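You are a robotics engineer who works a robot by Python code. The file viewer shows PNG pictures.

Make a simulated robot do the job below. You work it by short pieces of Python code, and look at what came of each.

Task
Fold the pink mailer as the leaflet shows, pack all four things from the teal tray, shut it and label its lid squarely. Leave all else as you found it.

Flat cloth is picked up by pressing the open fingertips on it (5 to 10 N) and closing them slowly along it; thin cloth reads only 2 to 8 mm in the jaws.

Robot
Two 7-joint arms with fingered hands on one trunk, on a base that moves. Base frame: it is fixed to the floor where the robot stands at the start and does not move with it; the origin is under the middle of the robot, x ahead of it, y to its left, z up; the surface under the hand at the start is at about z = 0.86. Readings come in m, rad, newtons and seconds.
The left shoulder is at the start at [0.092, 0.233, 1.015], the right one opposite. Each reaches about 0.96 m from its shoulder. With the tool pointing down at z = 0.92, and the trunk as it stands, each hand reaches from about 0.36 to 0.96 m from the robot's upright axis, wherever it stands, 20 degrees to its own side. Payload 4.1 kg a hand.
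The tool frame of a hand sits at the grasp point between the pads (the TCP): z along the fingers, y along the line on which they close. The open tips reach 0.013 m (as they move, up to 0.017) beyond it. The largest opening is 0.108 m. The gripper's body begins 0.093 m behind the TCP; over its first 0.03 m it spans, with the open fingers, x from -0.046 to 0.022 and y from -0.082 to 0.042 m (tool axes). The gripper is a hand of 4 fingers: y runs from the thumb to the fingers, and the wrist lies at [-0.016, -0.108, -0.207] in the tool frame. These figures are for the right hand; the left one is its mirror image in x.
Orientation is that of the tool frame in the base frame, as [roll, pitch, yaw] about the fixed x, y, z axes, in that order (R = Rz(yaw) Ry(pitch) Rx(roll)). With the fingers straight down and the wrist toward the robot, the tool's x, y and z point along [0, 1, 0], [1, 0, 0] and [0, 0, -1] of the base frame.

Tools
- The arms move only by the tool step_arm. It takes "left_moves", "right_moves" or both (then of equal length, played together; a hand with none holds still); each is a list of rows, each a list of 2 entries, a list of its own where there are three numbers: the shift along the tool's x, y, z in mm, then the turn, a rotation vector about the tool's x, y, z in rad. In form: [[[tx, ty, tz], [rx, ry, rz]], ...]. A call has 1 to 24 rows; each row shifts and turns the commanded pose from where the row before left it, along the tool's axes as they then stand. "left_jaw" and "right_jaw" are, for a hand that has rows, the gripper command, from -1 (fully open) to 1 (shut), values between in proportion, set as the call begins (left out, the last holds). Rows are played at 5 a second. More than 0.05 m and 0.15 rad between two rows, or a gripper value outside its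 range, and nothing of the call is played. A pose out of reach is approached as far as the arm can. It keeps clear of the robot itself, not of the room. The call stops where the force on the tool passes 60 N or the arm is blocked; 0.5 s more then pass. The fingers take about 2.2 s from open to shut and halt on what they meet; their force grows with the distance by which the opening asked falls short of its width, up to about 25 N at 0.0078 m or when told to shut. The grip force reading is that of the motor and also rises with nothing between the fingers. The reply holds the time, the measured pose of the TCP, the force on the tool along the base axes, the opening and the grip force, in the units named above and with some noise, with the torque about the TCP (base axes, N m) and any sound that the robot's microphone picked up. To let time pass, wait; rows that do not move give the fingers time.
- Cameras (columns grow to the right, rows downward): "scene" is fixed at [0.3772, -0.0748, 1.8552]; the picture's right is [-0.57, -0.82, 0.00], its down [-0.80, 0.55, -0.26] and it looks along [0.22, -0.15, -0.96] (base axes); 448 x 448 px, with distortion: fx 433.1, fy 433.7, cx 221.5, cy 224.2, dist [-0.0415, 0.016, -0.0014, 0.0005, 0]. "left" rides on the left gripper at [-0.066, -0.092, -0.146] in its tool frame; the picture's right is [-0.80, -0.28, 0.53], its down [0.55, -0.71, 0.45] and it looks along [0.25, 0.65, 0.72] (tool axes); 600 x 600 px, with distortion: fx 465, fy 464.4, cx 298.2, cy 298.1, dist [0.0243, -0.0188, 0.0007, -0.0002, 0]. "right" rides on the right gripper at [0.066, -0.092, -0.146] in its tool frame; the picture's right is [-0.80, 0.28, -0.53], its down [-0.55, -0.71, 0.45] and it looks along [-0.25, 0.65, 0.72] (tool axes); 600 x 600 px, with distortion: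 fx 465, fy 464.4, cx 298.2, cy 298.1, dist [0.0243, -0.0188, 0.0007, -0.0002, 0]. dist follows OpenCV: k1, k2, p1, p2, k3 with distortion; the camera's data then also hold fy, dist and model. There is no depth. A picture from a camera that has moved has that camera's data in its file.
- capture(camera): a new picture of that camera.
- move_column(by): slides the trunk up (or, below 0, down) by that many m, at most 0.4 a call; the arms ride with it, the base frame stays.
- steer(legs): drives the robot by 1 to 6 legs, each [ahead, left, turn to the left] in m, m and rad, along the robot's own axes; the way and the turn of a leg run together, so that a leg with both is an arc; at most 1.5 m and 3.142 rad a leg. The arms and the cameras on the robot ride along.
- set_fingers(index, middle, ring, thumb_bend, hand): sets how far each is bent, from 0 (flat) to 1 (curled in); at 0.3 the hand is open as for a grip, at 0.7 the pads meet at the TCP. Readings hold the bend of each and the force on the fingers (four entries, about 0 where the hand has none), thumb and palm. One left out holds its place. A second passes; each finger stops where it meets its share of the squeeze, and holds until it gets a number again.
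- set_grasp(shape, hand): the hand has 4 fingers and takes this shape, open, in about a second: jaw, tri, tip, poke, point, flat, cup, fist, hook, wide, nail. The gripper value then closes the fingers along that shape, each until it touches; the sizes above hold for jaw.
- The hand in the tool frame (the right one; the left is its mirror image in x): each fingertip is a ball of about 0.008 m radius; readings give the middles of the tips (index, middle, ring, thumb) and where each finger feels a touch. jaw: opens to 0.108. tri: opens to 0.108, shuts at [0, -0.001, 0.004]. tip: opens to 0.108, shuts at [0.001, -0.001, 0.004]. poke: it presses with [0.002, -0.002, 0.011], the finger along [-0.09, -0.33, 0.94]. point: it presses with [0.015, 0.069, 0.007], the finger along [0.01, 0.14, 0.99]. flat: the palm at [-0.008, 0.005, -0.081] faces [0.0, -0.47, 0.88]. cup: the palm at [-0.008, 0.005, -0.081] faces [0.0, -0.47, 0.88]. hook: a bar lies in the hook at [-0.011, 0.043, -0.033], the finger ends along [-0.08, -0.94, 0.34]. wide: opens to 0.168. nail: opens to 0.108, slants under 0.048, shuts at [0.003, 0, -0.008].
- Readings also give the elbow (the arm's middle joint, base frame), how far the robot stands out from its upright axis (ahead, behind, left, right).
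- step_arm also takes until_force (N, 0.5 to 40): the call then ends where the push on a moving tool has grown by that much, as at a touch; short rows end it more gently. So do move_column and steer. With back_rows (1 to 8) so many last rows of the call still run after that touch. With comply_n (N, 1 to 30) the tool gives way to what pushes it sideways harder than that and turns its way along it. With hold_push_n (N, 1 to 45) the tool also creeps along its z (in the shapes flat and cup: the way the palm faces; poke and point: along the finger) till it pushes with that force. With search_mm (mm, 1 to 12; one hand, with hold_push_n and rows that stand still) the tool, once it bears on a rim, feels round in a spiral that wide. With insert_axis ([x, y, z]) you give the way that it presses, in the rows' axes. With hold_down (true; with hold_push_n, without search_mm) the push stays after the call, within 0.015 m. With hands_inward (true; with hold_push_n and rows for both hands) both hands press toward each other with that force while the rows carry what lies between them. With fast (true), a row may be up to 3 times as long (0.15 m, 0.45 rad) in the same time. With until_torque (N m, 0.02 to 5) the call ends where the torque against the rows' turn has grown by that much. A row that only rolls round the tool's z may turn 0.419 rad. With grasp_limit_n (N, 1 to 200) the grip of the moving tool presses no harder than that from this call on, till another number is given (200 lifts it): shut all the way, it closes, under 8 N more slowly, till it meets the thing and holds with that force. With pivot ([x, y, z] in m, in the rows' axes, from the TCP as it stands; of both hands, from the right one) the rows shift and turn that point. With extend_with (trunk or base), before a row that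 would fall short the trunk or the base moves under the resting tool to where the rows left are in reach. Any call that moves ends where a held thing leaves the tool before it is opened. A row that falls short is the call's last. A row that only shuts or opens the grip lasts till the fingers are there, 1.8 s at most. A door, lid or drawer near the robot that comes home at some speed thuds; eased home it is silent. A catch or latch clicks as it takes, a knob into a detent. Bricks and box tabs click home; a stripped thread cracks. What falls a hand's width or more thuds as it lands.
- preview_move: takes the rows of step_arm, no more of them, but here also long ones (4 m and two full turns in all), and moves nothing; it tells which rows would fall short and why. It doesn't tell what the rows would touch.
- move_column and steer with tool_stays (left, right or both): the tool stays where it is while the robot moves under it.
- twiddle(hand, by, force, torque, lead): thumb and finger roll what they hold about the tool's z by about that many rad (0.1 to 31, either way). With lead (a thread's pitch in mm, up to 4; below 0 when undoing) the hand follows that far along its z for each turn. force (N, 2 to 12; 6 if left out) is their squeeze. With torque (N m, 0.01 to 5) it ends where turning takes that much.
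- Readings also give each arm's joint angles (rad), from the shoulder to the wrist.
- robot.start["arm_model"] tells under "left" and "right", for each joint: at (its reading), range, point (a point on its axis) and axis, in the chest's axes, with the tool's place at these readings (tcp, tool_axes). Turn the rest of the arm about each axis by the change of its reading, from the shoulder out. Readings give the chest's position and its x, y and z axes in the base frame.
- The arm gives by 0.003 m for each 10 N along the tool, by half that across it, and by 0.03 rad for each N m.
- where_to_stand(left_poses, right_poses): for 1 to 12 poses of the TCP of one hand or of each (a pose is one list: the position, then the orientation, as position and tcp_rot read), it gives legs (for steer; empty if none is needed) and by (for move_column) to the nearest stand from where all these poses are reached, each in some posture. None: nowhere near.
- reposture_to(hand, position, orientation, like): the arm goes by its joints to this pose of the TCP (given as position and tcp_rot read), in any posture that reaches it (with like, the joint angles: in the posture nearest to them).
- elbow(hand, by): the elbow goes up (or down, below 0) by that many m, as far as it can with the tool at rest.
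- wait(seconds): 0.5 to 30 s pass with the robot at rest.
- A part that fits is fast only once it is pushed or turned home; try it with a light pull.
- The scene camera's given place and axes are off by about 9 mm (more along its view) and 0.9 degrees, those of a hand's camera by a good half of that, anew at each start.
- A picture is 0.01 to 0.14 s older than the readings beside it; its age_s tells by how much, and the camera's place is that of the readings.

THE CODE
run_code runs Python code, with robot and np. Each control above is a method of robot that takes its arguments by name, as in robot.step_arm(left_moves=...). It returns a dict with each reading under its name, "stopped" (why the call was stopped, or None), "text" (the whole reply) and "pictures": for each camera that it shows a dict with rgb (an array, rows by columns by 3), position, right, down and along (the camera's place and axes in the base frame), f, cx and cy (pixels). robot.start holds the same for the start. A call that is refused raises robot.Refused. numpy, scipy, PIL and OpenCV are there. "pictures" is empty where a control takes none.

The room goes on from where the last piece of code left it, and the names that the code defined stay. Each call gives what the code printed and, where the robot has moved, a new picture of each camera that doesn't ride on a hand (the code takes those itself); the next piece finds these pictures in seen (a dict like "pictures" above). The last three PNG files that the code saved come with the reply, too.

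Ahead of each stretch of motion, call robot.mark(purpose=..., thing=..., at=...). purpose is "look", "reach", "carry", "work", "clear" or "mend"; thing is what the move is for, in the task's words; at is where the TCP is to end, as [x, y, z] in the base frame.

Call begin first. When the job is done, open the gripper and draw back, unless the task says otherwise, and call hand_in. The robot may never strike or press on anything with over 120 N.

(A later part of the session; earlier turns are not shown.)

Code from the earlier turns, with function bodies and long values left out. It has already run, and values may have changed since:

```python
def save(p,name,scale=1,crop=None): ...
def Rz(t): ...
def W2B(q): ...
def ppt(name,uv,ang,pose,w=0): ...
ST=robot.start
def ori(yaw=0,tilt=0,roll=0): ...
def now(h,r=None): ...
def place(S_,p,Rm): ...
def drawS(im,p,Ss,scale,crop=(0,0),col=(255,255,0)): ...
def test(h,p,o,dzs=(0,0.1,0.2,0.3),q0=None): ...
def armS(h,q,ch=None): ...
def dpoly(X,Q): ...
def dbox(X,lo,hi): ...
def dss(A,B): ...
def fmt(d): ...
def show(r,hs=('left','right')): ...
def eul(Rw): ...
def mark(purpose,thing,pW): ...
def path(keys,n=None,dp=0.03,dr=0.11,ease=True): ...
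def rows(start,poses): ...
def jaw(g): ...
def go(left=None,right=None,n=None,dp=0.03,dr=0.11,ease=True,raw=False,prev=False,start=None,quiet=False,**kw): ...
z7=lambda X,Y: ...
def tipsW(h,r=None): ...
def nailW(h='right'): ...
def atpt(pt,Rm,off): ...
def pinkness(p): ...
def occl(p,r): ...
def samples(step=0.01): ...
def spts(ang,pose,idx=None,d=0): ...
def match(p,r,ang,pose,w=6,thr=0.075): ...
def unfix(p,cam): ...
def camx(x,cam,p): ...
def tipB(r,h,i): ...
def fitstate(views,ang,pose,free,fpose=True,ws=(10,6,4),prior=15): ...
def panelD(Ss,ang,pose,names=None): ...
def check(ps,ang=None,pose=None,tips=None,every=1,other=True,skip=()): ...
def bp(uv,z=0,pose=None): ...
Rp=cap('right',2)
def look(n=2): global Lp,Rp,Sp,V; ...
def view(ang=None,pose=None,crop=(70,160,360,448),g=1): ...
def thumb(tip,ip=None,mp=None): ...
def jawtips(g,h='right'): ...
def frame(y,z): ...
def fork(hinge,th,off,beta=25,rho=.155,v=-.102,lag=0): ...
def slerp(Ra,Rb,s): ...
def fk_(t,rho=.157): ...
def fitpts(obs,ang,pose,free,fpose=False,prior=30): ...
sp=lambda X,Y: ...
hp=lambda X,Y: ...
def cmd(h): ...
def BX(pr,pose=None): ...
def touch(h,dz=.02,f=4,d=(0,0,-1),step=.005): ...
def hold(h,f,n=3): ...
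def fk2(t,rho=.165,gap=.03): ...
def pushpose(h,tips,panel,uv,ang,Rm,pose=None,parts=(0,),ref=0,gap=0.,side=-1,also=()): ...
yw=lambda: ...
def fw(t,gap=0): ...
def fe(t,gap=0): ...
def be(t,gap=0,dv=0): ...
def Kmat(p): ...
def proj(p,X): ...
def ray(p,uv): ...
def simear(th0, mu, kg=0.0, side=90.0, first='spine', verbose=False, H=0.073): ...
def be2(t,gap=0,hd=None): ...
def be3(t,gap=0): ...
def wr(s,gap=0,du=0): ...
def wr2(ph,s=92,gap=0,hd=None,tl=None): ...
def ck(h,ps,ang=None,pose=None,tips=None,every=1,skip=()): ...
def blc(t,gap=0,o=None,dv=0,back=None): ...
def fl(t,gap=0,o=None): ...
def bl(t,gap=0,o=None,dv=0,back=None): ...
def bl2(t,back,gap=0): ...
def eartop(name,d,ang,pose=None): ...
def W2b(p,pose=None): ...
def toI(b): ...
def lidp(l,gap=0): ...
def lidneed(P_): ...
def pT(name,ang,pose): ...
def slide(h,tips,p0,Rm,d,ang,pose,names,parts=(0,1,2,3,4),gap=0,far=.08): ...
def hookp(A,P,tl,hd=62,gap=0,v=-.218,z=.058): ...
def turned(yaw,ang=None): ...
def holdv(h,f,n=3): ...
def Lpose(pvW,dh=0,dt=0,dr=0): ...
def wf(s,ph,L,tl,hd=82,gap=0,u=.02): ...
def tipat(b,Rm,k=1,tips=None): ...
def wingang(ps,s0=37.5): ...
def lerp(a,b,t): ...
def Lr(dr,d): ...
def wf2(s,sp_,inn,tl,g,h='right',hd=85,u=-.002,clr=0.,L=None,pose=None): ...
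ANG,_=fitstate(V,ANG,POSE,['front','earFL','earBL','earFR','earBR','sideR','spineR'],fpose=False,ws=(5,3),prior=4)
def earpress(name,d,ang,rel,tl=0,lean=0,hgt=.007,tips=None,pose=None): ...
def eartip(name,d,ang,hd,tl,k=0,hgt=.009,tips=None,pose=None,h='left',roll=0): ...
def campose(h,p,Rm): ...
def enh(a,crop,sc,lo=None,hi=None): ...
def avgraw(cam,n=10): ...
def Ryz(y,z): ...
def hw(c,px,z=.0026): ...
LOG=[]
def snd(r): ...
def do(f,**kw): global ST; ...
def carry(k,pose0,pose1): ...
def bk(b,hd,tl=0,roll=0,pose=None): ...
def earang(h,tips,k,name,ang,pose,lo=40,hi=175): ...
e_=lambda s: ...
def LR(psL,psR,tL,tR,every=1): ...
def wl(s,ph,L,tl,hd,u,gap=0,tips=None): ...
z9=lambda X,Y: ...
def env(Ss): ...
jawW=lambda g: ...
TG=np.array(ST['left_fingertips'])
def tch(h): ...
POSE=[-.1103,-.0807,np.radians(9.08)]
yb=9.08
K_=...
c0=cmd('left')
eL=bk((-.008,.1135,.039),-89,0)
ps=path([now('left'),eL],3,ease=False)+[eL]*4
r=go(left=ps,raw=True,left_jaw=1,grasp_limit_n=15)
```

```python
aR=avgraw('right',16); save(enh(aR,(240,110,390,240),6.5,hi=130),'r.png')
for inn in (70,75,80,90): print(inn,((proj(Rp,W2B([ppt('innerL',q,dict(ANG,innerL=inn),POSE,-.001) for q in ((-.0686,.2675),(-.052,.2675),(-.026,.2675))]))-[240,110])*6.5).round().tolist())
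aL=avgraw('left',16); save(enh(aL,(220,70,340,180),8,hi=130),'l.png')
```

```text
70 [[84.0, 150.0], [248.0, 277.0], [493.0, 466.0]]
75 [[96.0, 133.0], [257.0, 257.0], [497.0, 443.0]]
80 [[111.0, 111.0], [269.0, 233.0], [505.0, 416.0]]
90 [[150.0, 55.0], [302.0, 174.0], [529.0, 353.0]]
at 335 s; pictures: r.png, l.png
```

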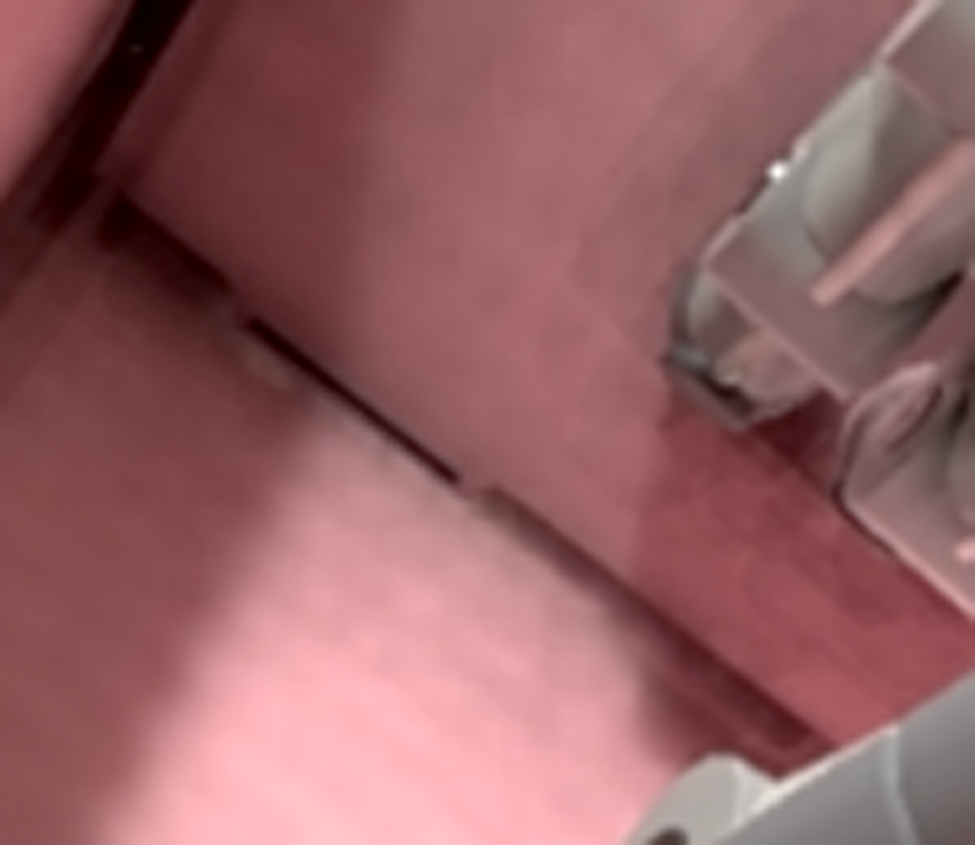

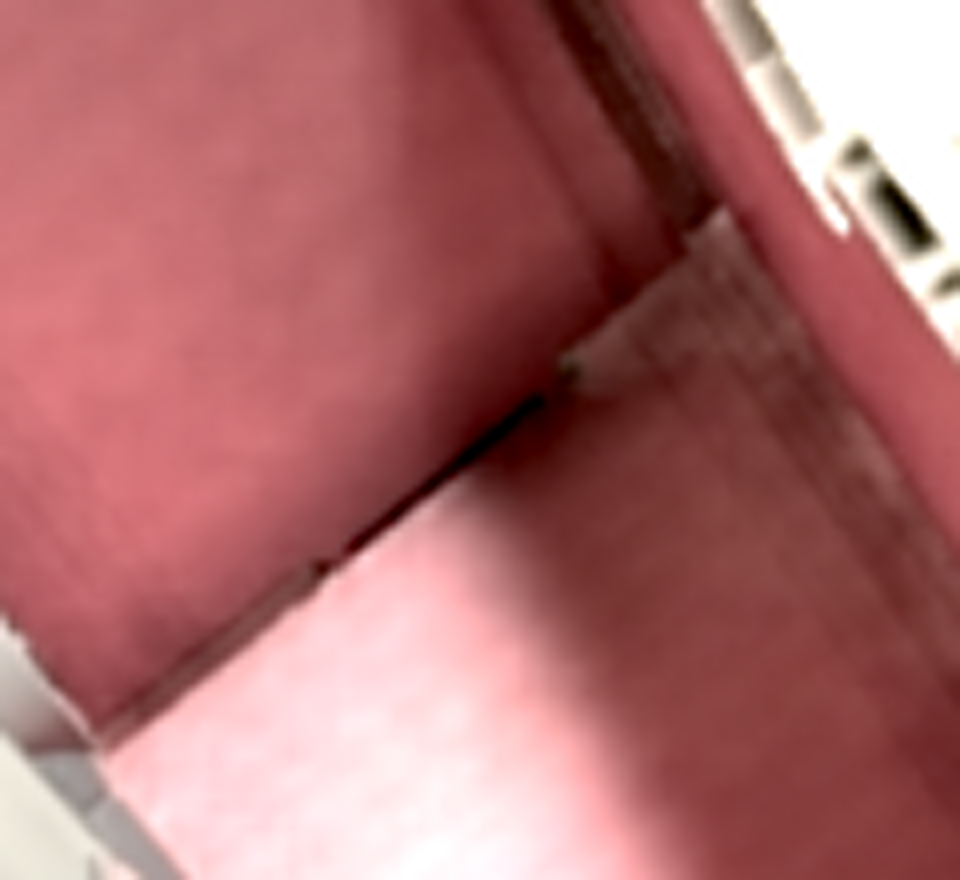

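```python
p0,R0=now('left'); e1=bk((-.008,.1135,.0405),-89,0)
ps=path([(p0,R0),e1],3,ease=False)+[e1]*2
r=go(left=ps,raw=True,left_jaw=1,grasp_limit_n=200); show(r,('right',)); print(tch('left'),(np.array([W2b(t) for t in tipsW('left')])*1e3).round(1))
look(2); view(g=.8); aR=avgraw('right',12); save(enh(aR,(240,110,390,240),6.5,hi=130),'s.png')
```

```text
t 336.9 stopped: None
left W [-134.5   31.9   38.2] y [ 0.171 -0.985 -0.006] z [-0.001  0.006 -1.   ] F [-0.6  2.3 -4.5] gap 0.0124 ff [9.7, 4.9, 1.1, 0.0, 18.0, 0.1] q [ 1.23  0.97 -1.6   1.76 -1.36  0.54  2.53]
  > left joints allow a turn about the tool's z of: [6.283, 0.0]
t 336.9 stopped: None
right W [-102.4 -117.5   17.1] y [-0.159  0.987  0.001] z [-0.002  0.    -1.   ] F [-0.7  1.3 15.6] gap 0.0386 ff [6.6, 1.2, 0.2, 0.0, 7.5, 0.1] q [ 1.57  0.78 -2.24  1.66 -0.12  0.39  1.27]
  > left joints allow a turn about the tool's z of: [6.283, 0.0]
[array([-14., 108.,  35.]), array([  4., 108.,  35.]), array([ 21., 108.,  38.]), array([ -7., 117.,  37.])] [[-14.  102.8  34.8]
 [  3.5 102.6  35.5]
 [ 20.7 101.5  37.9]
 [ -7.4 122.9  36.9]]
at 337 s; pictures: scene, l.png, r.png, s.png
```

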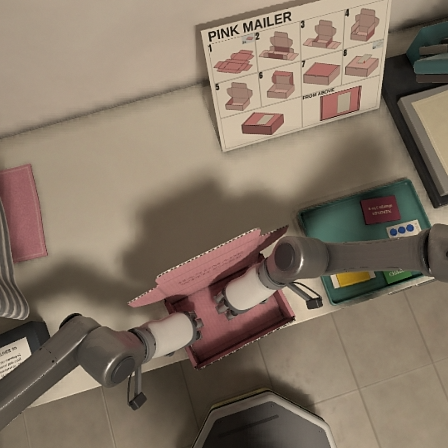

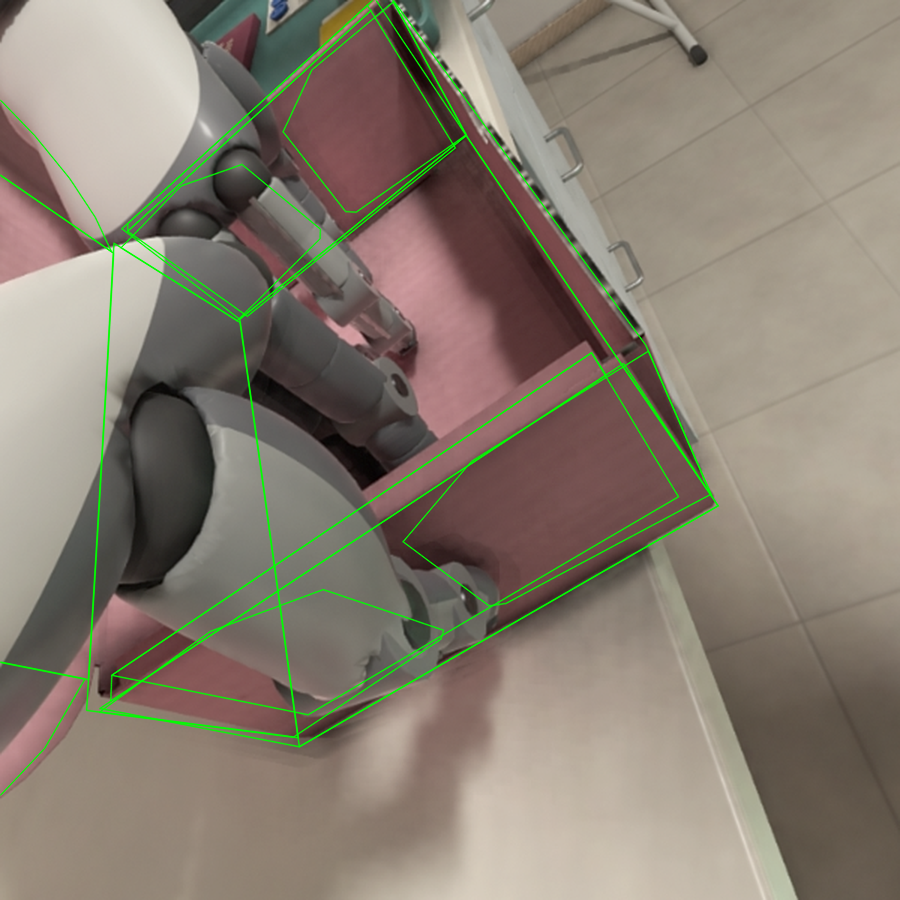

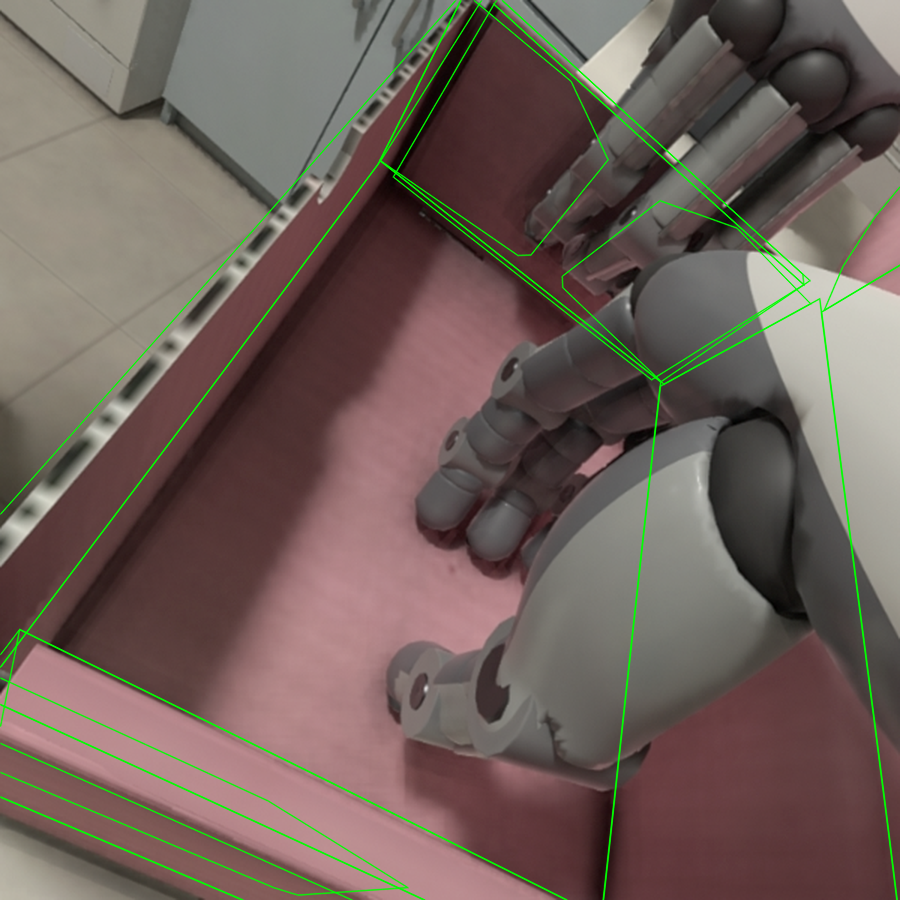

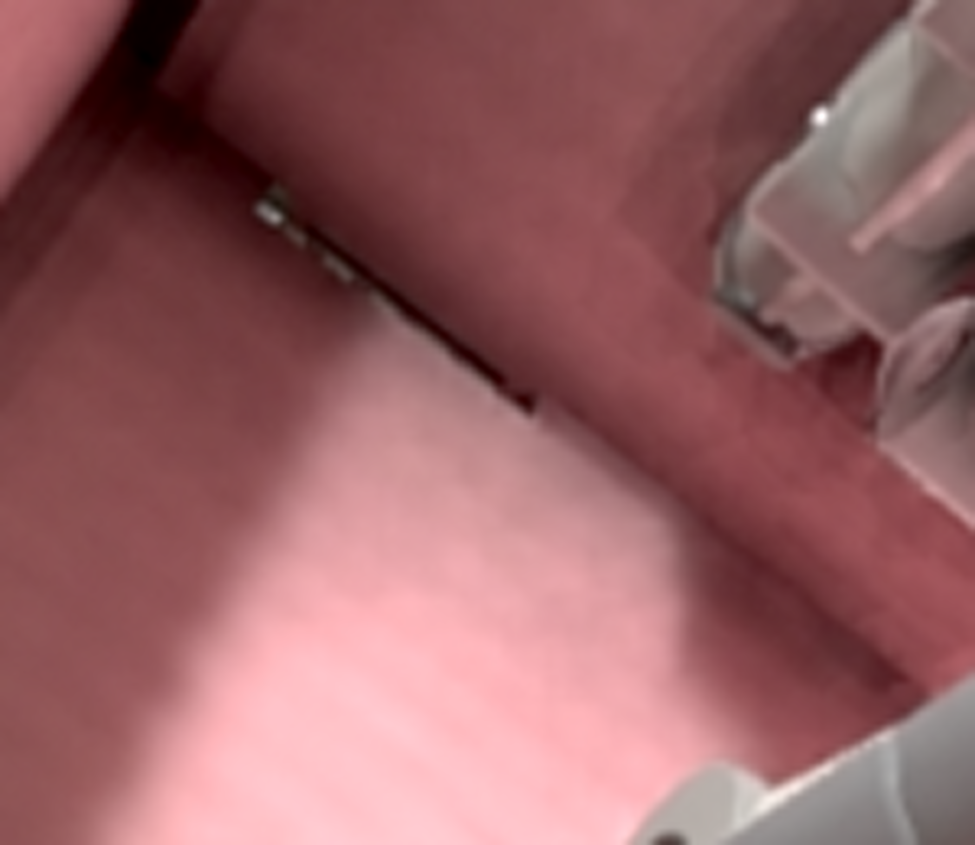

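```python
mark('work','pink mailer (press left tabs into slots)',now('left')[0]+[0,0,-.008])
r=touch('left',dz=.014,f=20,step=.002); show(r); print(tch('left'),(np.array([W2b(t) for t in tipsW('left')])*1e3).round(1))
look(2); view(g=.8); aR=avgraw('right',12); save(enh(aR,(240,110,390,240),6.5,hi=130),'s.png')
```

```text
t 339.1 stopped: stopped in row 7 (left hand): the force on the tool changed by as much as was asked; the commanded pose now lies on the row's line, as far along as the tool got
left W [-135.    31.2   38.2] y [ 0.169 -0.986 -0.001] z [-0.     0.001 -1.   ] F [-2.6  3.7  4.5] gap 0.0114 ff [11.7, 5.3, 1.5, 0.1, 22.2, 0.0] q [ 1.22  0.97 -1.6   1.75 -1.35  0.54  2.53]
right W [-102.6 -117.4   17. ] y [-0.161  0.987 -0.001] z [ 0.    -0.001 -1.   ] F [ 1.4  1.2 18.4] gap 0.0386 ff [7.2, 1.3, 0.0, 0.1, 8.8, 0.0] q [ 1.57  0.78 -2.24  1.65 -0.12  0.39  1.27]
  > left joints allow a turn about the tool's z of: [6.283, 0.0]
  > stopped in row 7 (left hand): the force on the tool changed by as much as was asked; the commanded pose now lies on the row's line, as far along as the tool got
[array([-16., 107.,  36.]), array([  4., 108.,  36.]), array([ 21., 108.,  39.]), array([ -8., 116.,  37.])] [[-15.4 102.1  35.6]
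 [  3.3 102.7  35.7]
 [ 21.5 101.3  38.9]
 [ -7.9 122.3  36.9]]
at 339 s; pictures: scene, l.png, r.png, s.png
```

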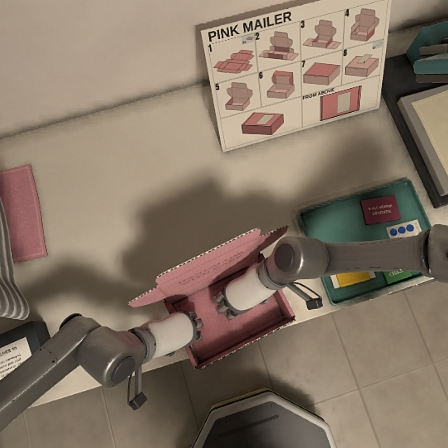

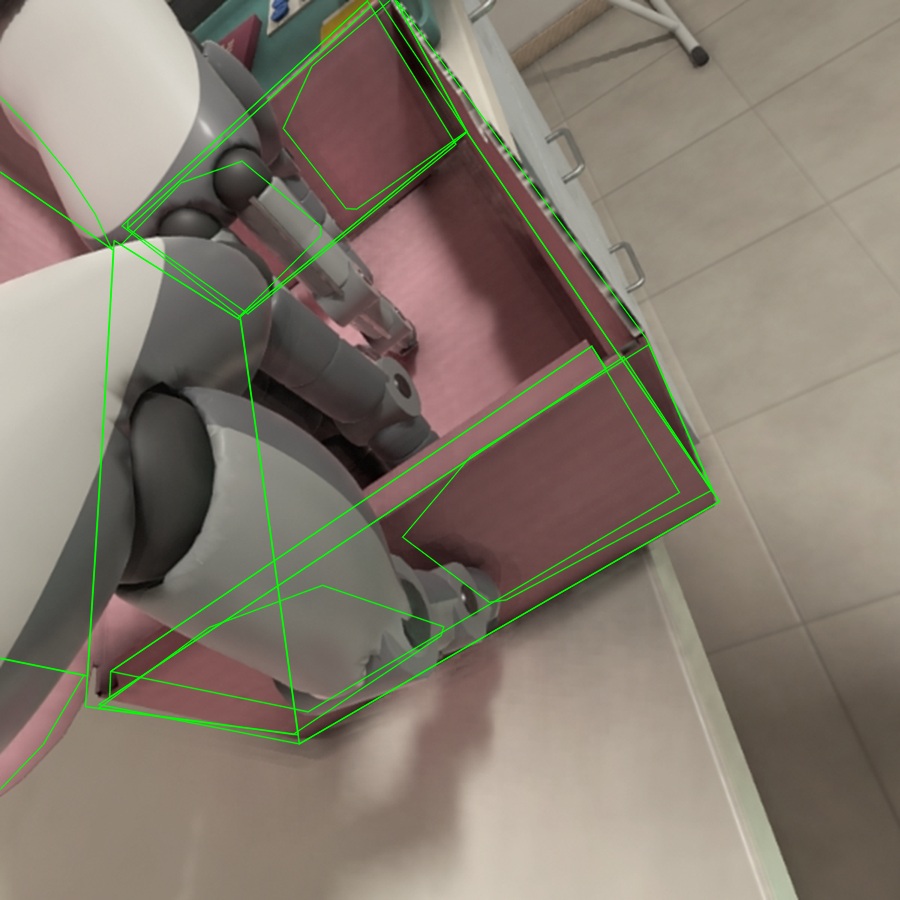

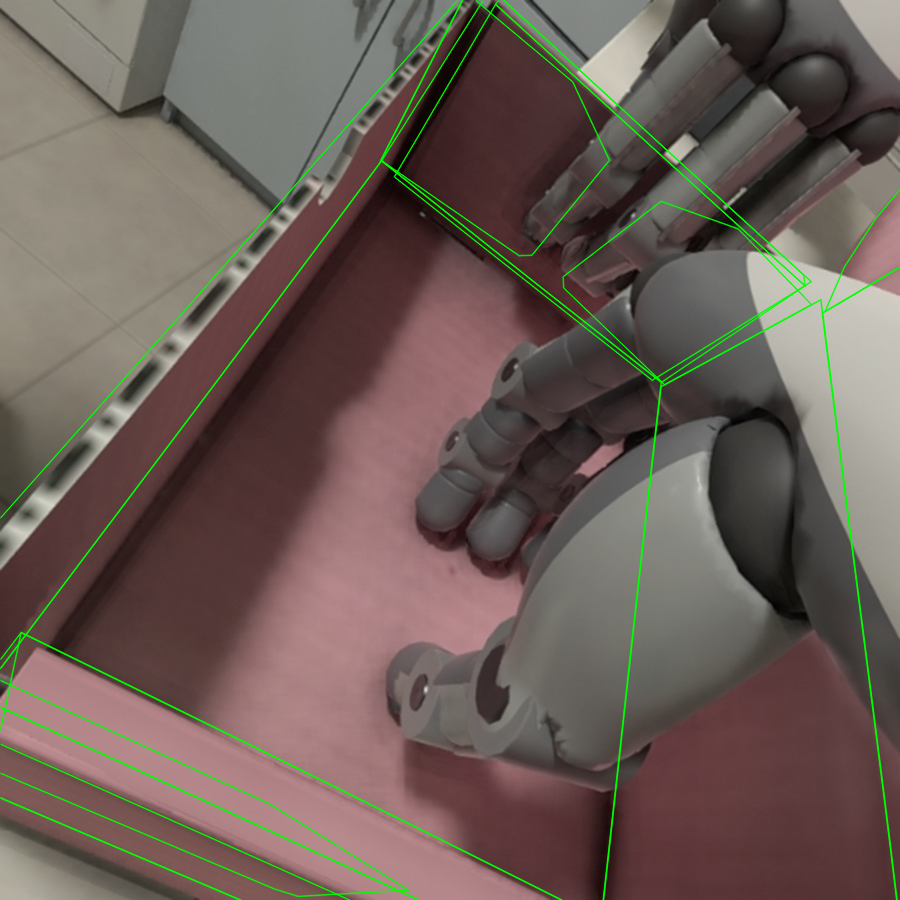

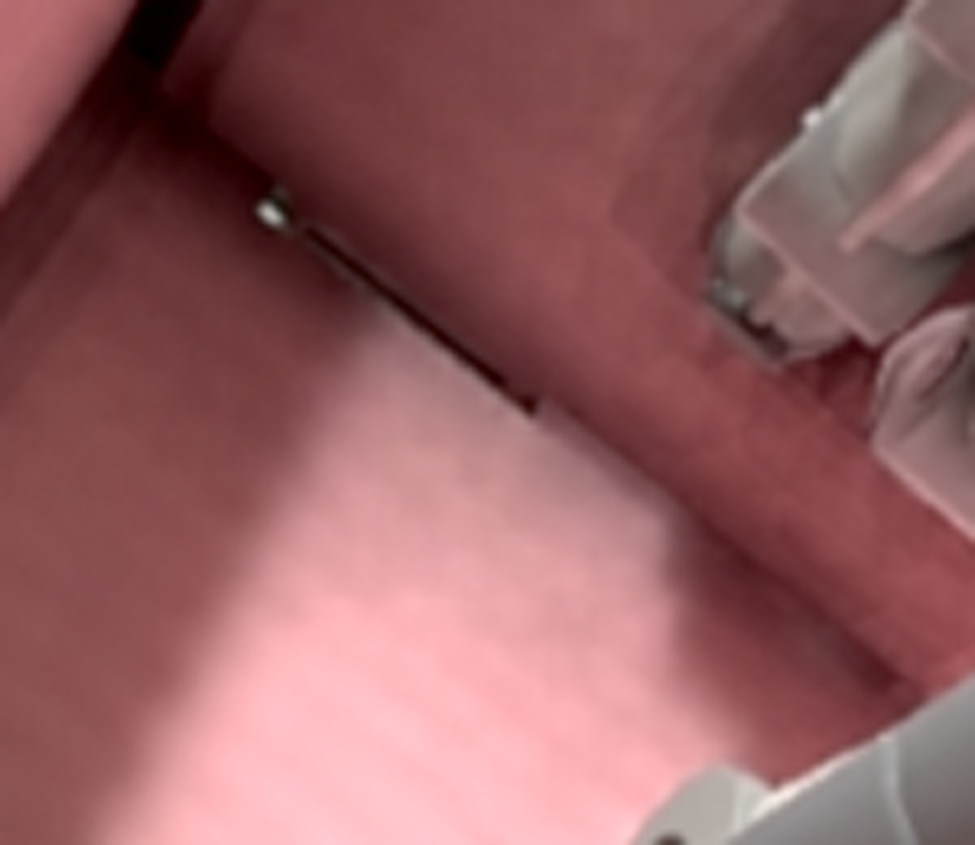

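```python
import collections
print(collections.Counter(l.split(':')[0][:40] for t in LOG for l in t.split('\n')))
print(ST['text'])
print(robot.start['text'][:1500] if 'text' in robot.start else robot.start.keys())
```

```text
Counter({'time': 14, 'left_position': 14, 'left_tcp_rot': 14, 'left_force': 14, 'left_ft_torque': 14, 'left_finger_gap': 14, 'left_grasp_force': 14, 'left_shape': 14, 'left_bend': 14, 'left_finger forces': 14, 'left_fingertips': 14, 'left_joint angles': 14, 'left_elbow': 14, 'right_position': 14, 'right_tcp_rot': 14, 'right_force': 14, 'right_ft_torque': 14, 'right_finger_gap': 14, 'right_grasp_force': 14, 'right_shape': 14, 'right_bend': 14, 'right_finger forces': 14, 'right_fingertips': 14, 'right_joint angles': 14, 'right_elbow': 14, 'trunk travel left (down, up)': 14, 'robot x, y, heading': 14, 'stands out': 14, 'chest position': 14, 'chest axes': 14, 'right_touch': 12, "left joints allow a turn about the tool'": 12, 'left_touch': 8, 'right_still pressing with': 8, 'right joints allow a turn about the tool': 6, 'left_mean force': 3, 'right_mean force': 3, 'stopped in row 4 (right hand)': 1, 'stopped in row 7 (left hand)': 1})
time: 339.1
left_position: [0.4364, -0.0129, 0.8982]
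left_tcp_rot: [-3.141, 0.0, -0.127]
left_force: [-1.4, 4.3, 4.5]
left_ft_torque: [-0.05, -0.01, -0.01]
left_finger_gap: 0.0114
left_grasp_force: 24.7
left_shape: wide
left_bend: [0.69, 0.68, 0.67, 0.67]
left_finger forces: [11.7, 5.3, 1.5, 0.1, 22.2, 0.0]
left_fingertips: [[-0.0089, 0.0122, 0.0026], [0.0099, 0.0119, 0.0025], [0.028, 0.0135, -0.0007], [-0.0011, -0.0079, 0.0013]]
left_touch: [[-0.009, 0.0075, 0.0024], [0.0107, 0.0065, 0.0023], [0.0278, 0.0068, -0.0011], [-0.0008, -0.0018, 0.0008]]
left_joint angles: [1.22, 0.967, -1.595, 1.751, -1.353, 0.538, 2.529]
left_elbow: [0.4281, 0.3952, 1.2345]
right_position: [0.4238, -0.1645, 0.877]
right_tcp_rot: [-3.141, 0.0, 3.006]
right_force: [1.7, 0.7, 18.4]
right_still pressing with: 16
right_ft_torque: [0.02, 0.07, -0.02]
right_finger_gap: 0.0386
right_grasp_force: 0.2
right_shape: jaw
right_bend: [0.58, 0.57, 0.55, 0.57]
right_finger forces: [7.2, 1.3, 0.0, 0.1, 8.8, 0.0]
right_fingertips: [[0.0092, 0.0248, 0.0025], [-0.0091, 0.0264, 0.0026], [-0.0272, 0.0285, 0.0], [-0.0007, -0.0228, 0.0022]]
right_touch: [[0.0132, 0.0252, 0.0123], [-0.013, 0.024, 0.0124], -, [0.0028, -0.0257, 0.0117]]
right_joint angles: [1.573, 0.775, -2.239, 1.653, -0.12, 0.387, 1.272]
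right_elbow: [0.2303, -0.4359, 1.3086]
left joints allow a turn about the tool's z of: [6.283, 0.0]
trunk travel left (down, up): [-0.769, 0.171]
robot x, y, heading: [-0.0845, 0.0609, -0.291]
stands out: [0.627, 0.289, 0.553, 0.465]
chest position: [-0.0784, 0.0604, 1.2619]
chest axes: [[0.9577, -0.2879, -0.0026], [0.2879, 0.9577, -0.0011], [0.0028, 0.0003, 1.0]]
stopped in row 7 (left hand): the force on the tool changed by as much as was asked; the commanded pose now lies on the row's line, as far along as the tool got
time: 0.0
left_position: [0.5481, 0.1241, 1.0336]
left_tcp_rot: [-3.138, -0.001, 1.572]
left_force: [0.0, 0.3, -0.3]
left_ft_torque: [-0.04, 0.02, 0.0]
left_finger_gap: 0.1078
left_grasp_force: 0.0
left_shape: jaw
left_bend: [0.3, 0.3, 0.3, 0.3]
left_finger forces: [0.0, 0.1, 0.0, 0.0, 0.0, 0.0]
left_fingertips: [[-0.0093, 0.0608, 0.0046], [0.0102, 0.062, 0.0044], [0.0287, 0.062, 0.0007], [0.0069, -0.0606, 0.002]]
left_joint angles: [1.606, 1.054, -0.862, 2.274, 1.419, -1.801, 1.513]
left_elbow: [0.3883, 0.4577, 1.1137]
right_position: [0.5654, -0.3358, 1.0106]
right_tcp_rot: [-3.141, -0.003, 1.569]
right_force: [0.1, -0.8, -0.2]
right_ft_torque: [-0.02, -0.01, -0.02]
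right_finger_gap: 0.1078
right_grasp_force: 0.0
right_shape: jaw
right_bend: [0.3, 0.3, 0.3, 0.3]
right_finger forces: [0.0, 0.0, 0.0, 0.0, 0.1, 0.0]
right_fingertips: [[0.0096, 0.0615, 0.0045], [-0.0102, 0.0615, 0.004], [-0.0281, 0.0623, 0.0002], [-0.0074, -0.0619, 0.0019]]
right_joint angles: [1.138, 1.407, -0.431, 1.815, -1.737, 1.642, -2.515]
right_elbow: [0.2663, -0.5708, 1.0554]
trunk travel left (down, up): [-0.5, 0.44]
robot x, y, heading: [-0.0007, 0.0014, -0.003]
stands out: [0.648, 0.289, 0.531, 0.651]
chest position: [0.0032, -0.0012, 0.9927]
chest axes: [[1.0, 0.0, -0.0038], [0.0, 1.0, 0.0008], [0.0038, -0.0008, 1.0]]
at 339 s; pictures: none, as the robot has not moved
```

```python
aR=avgraw('right',48); aR1=aR.copy(); save(enh(aR,(268,125,338,185),14,lo=15,hi=110),'r.png')
aL=avgraw('left',48); save(enh(aL,(245,100,315,160),14,lo=15,hi=130),'l.png')
save(enh(aL,(350,190,450,290),9,lo=15,hi=150),'s.png')
```

```text
at 339 s; pictures: r.png, l.png, s.png
```

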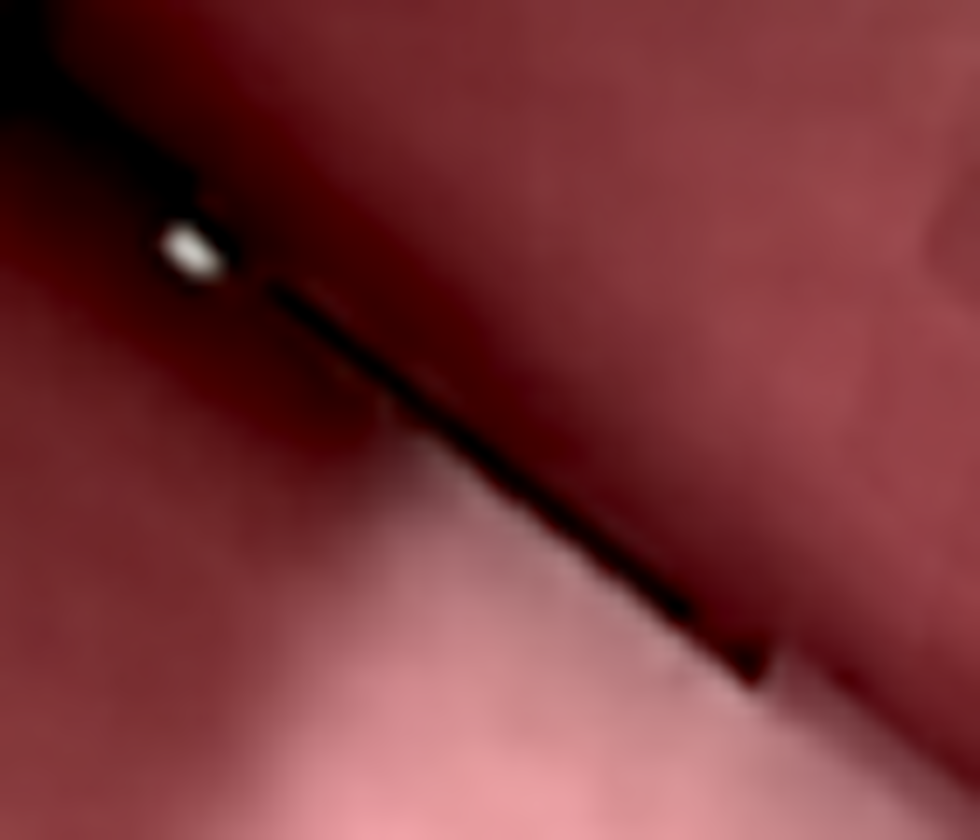

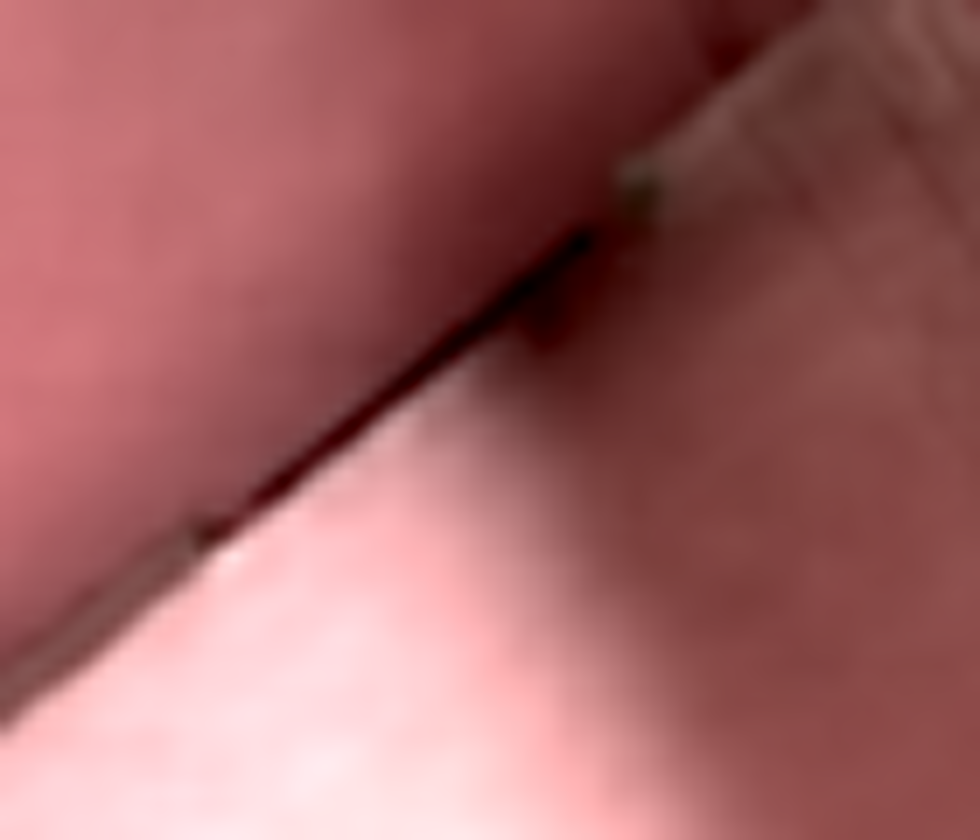

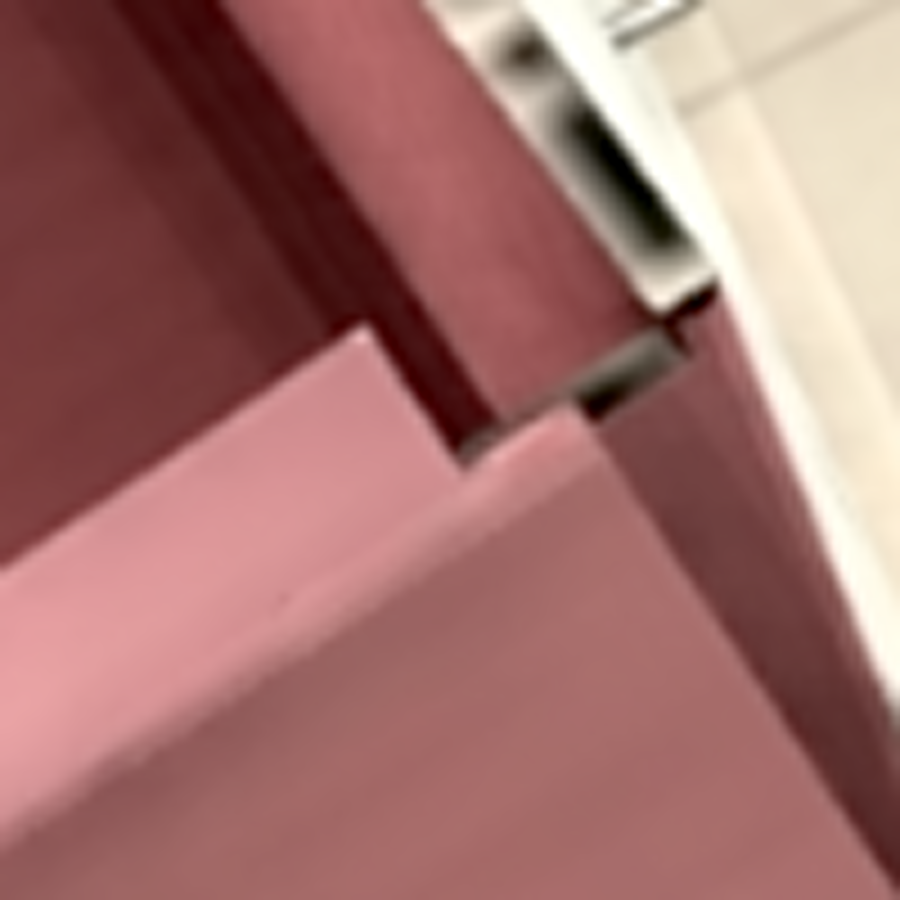

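```python
_cap0=robot.capture
rc=robot.capture(camera='scene'); print(rc['text'][-300:])
p0,R0=now('left'); pb=W2b(p0); Rl=ori(yb-90,0,0); T22=jawtips(.022,'left')
hovL=atpt(bp((-.001,.1108),.0875),Rl,T22[1]); print(W2b(hovL[0])*1e3)
ps=[(p0+[0,0,.001],R0),(p0+[0,0,.004],R0)]+path([(p0+[0,0,.004],R0),(bp((pb[0],.1135),.075),Rl),(bp((-.010,.119),.0955),Rl),hovL],6)
ck('left',ps[2:],ANG,POSE,T22)
mark('work','pink mailer (press the top of the left wall down)',hovL[0]-[0,0,.005])
r=go(left=ps,raw=True,left_jaw=jawW(.022)); print((np.array([W2b(t) for t in tipsW('left')])*1e3).round(1))
look(2); view(g=.8); aR=avgraw('right',32); save(enh(aR,(268,125,338,185),14,lo=15,hi=110),'s.png')
```

```text
taken
[-11.  129.8  91.5]
0 [-135   31   50] e0 m0.48 cloth 25 table 38 [idx:innerL 7] [idx:earFL 11] [mid:innerL 7] [rng:innerL 7] [rng:earBL 11] [thb:sideL 8] [thb:earFL 11] LR 40
1 [-135   30   62] e0 m0.48 cloth 24 [idx:innerL 7] [idx:earFL 11] [mid:innerL 7] [rng:innerL 7] [rng:earBL 11] [thb:sideL 8] [thb:spineL 11] LR 43
2 [-135   30   75] e0 m0.48 cloth 24 [idx:innerL 7] [idx:spineL 8] [mid:innerL 7] [mid:spineL 8] [rng:spineL 8] [rng:innerL 8] [thb:sideL 8] [thb:spineL 8] LR 48
3 [-137   32   91] e0 m0.46 cloth 25 [idx:innerL 10] [idx:spineL 10] [mid:innerL 10] [mid:spineL 10] LR 56
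4 [-140   37   95] e0 m0.47 cloth 25 [idx:innerL 10] [idx:spineL 10] [mid:innerL 10] [mid:spineL 10] LR 62
5 [-142   46   92] e0 m0.49 cloth 22 [idx:spineL 5] [idx:innerL 5] [mid:spineL 5] [mid:innerL 5] [rng:spineL 9] [rng:innerL 9] LR 69
t 341.8 stopped: None
left W [-141.1   45.5   89.3] y [ 0.161 -0.987  0.002] z [ 0.007 -0.    -1.   ] F [ 0.2 -1.7  1.5] gap 0.0228 ff [1.1, 0.0, 0.1, 0.0, 0.0, 0.0] q [ 1.28  1.06 -1.56  1.84 -1.32  0.59  2.54]
  > left joints allow a turn about the tool's z of: [6.283, -0.175]
[[-19.3 110.5  84.3]
 [  0.2 110.8  85. ]
 [ 17.2 110.6  89.5]
 [-10.3 148.7  86. ]]
at 342 s; pictures: scene, l.png, r.png, s.png
```

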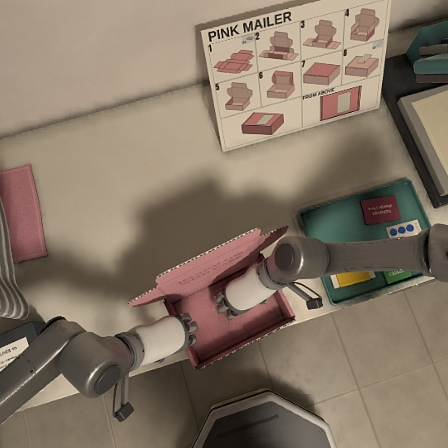

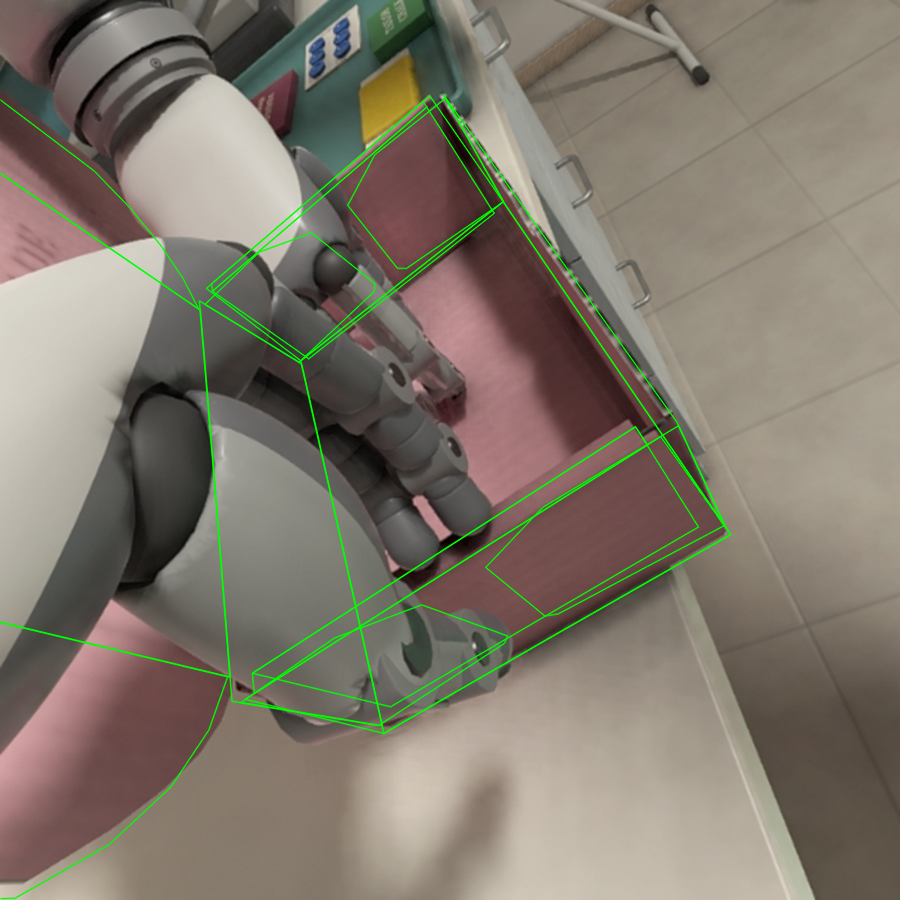

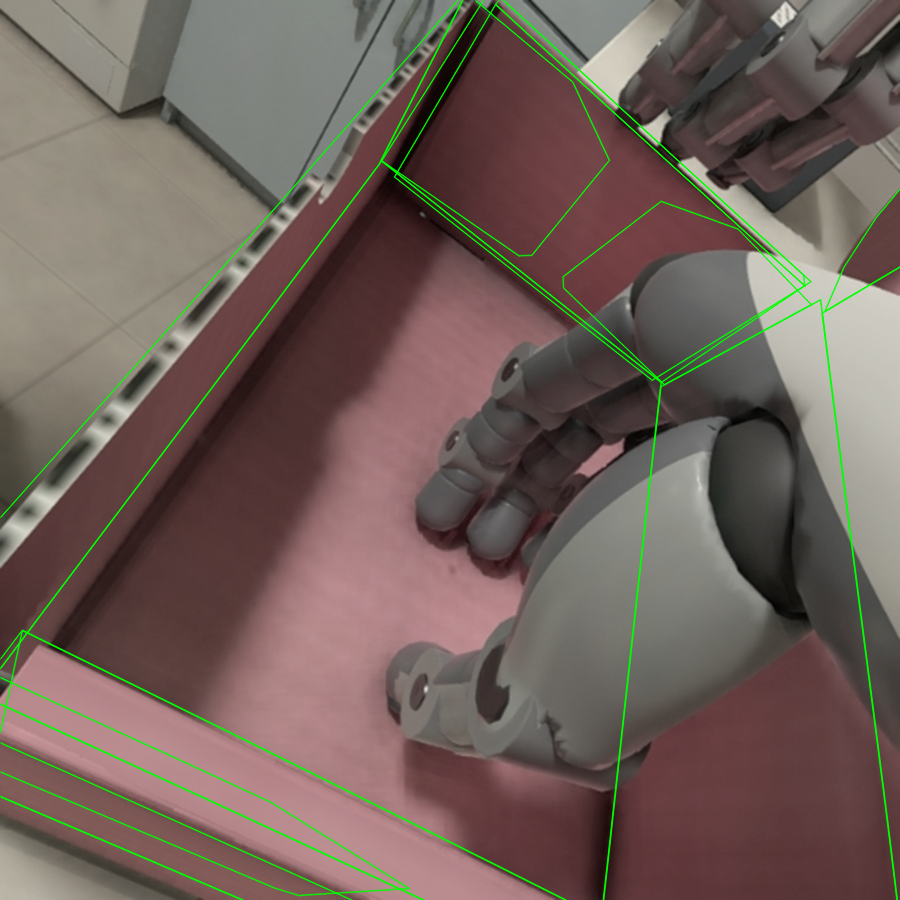

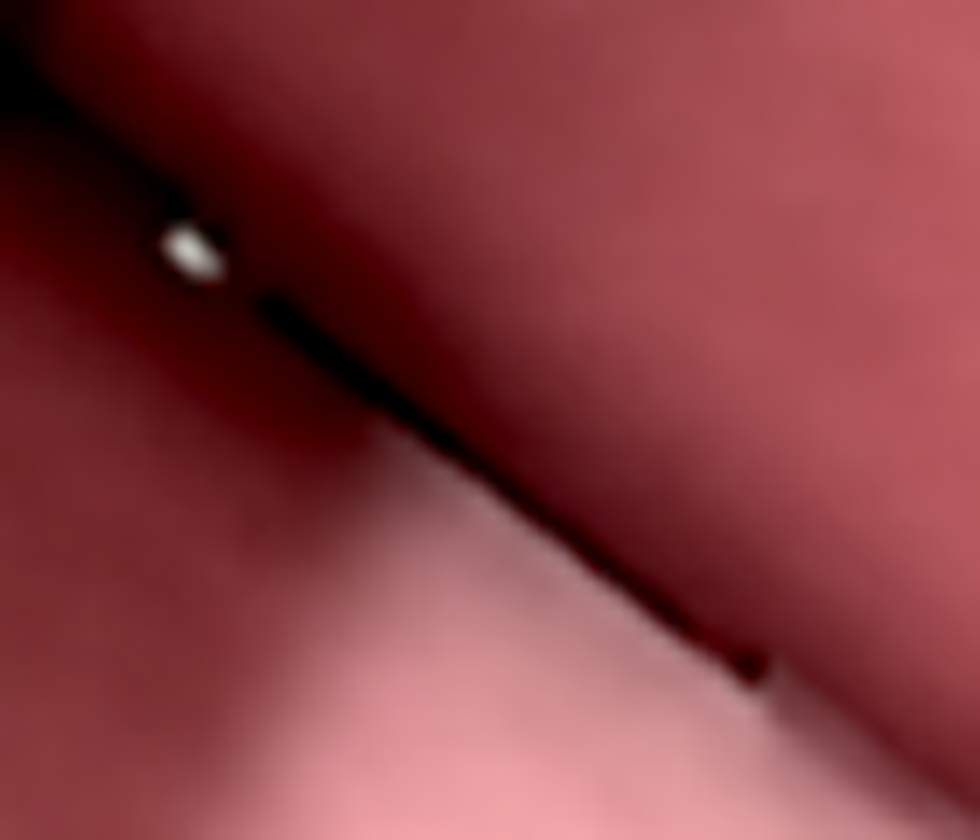

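```python
r=do(robot.step_arm,left_moves=[[[0,0,0],[0,0,0]]]*5,hold_push_n=28); show(r); print(tch('left'),(np.array([W2b(t) for t in tipsW('left')])*1e3).round(1))
look(2); view(g=.8); aR=avgraw('right',32); save(enh(aR,(268,125,338,185),14,lo=15,hi=110),'s.png')
```

```text
!! SOUND: heard: click, click
t 343.3 stopped: None
left W [-140.7   41.2   87.3] y [ 0.166 -0.986  0.015] z [ 0.011 -0.013 -1.   ] F [-1.4 -1.4 28.1] gap 0.022 ff [16.9, 10.6, 0.0, 0.1, 0.1, 0.0] q [ 1.26  1.05 -1.55  1.83 -1.31  0.58  2.52]
right W [-103.1 -118.7   15.4] y [-0.161  0.987 -0.001] z [ 0.    -0.001 -1.   ] F [ 0.   0.9 17.9] gap 0.0386 ff [6.6, 1.6, 0.0, 0.0, 8.7, 0.1] q [ 1.57  0.77 -2.24  1.64 -0.12  0.39  1.27]
  > left joints allow a turn about the tool's z of: [6.283, -0.175]
  > heard: click, click
[array([-20., 109.,  76.]), array([  2., 113.,  76.]), None, None] [[-18.1 109.   83.3]
 [  0.  109.4  84.6]
 [ 16.9 106.4  87.8]
 [-10.7 144.4  83.7]]
at 343 s; pictures: scene, l.png, r.png, s.png
```

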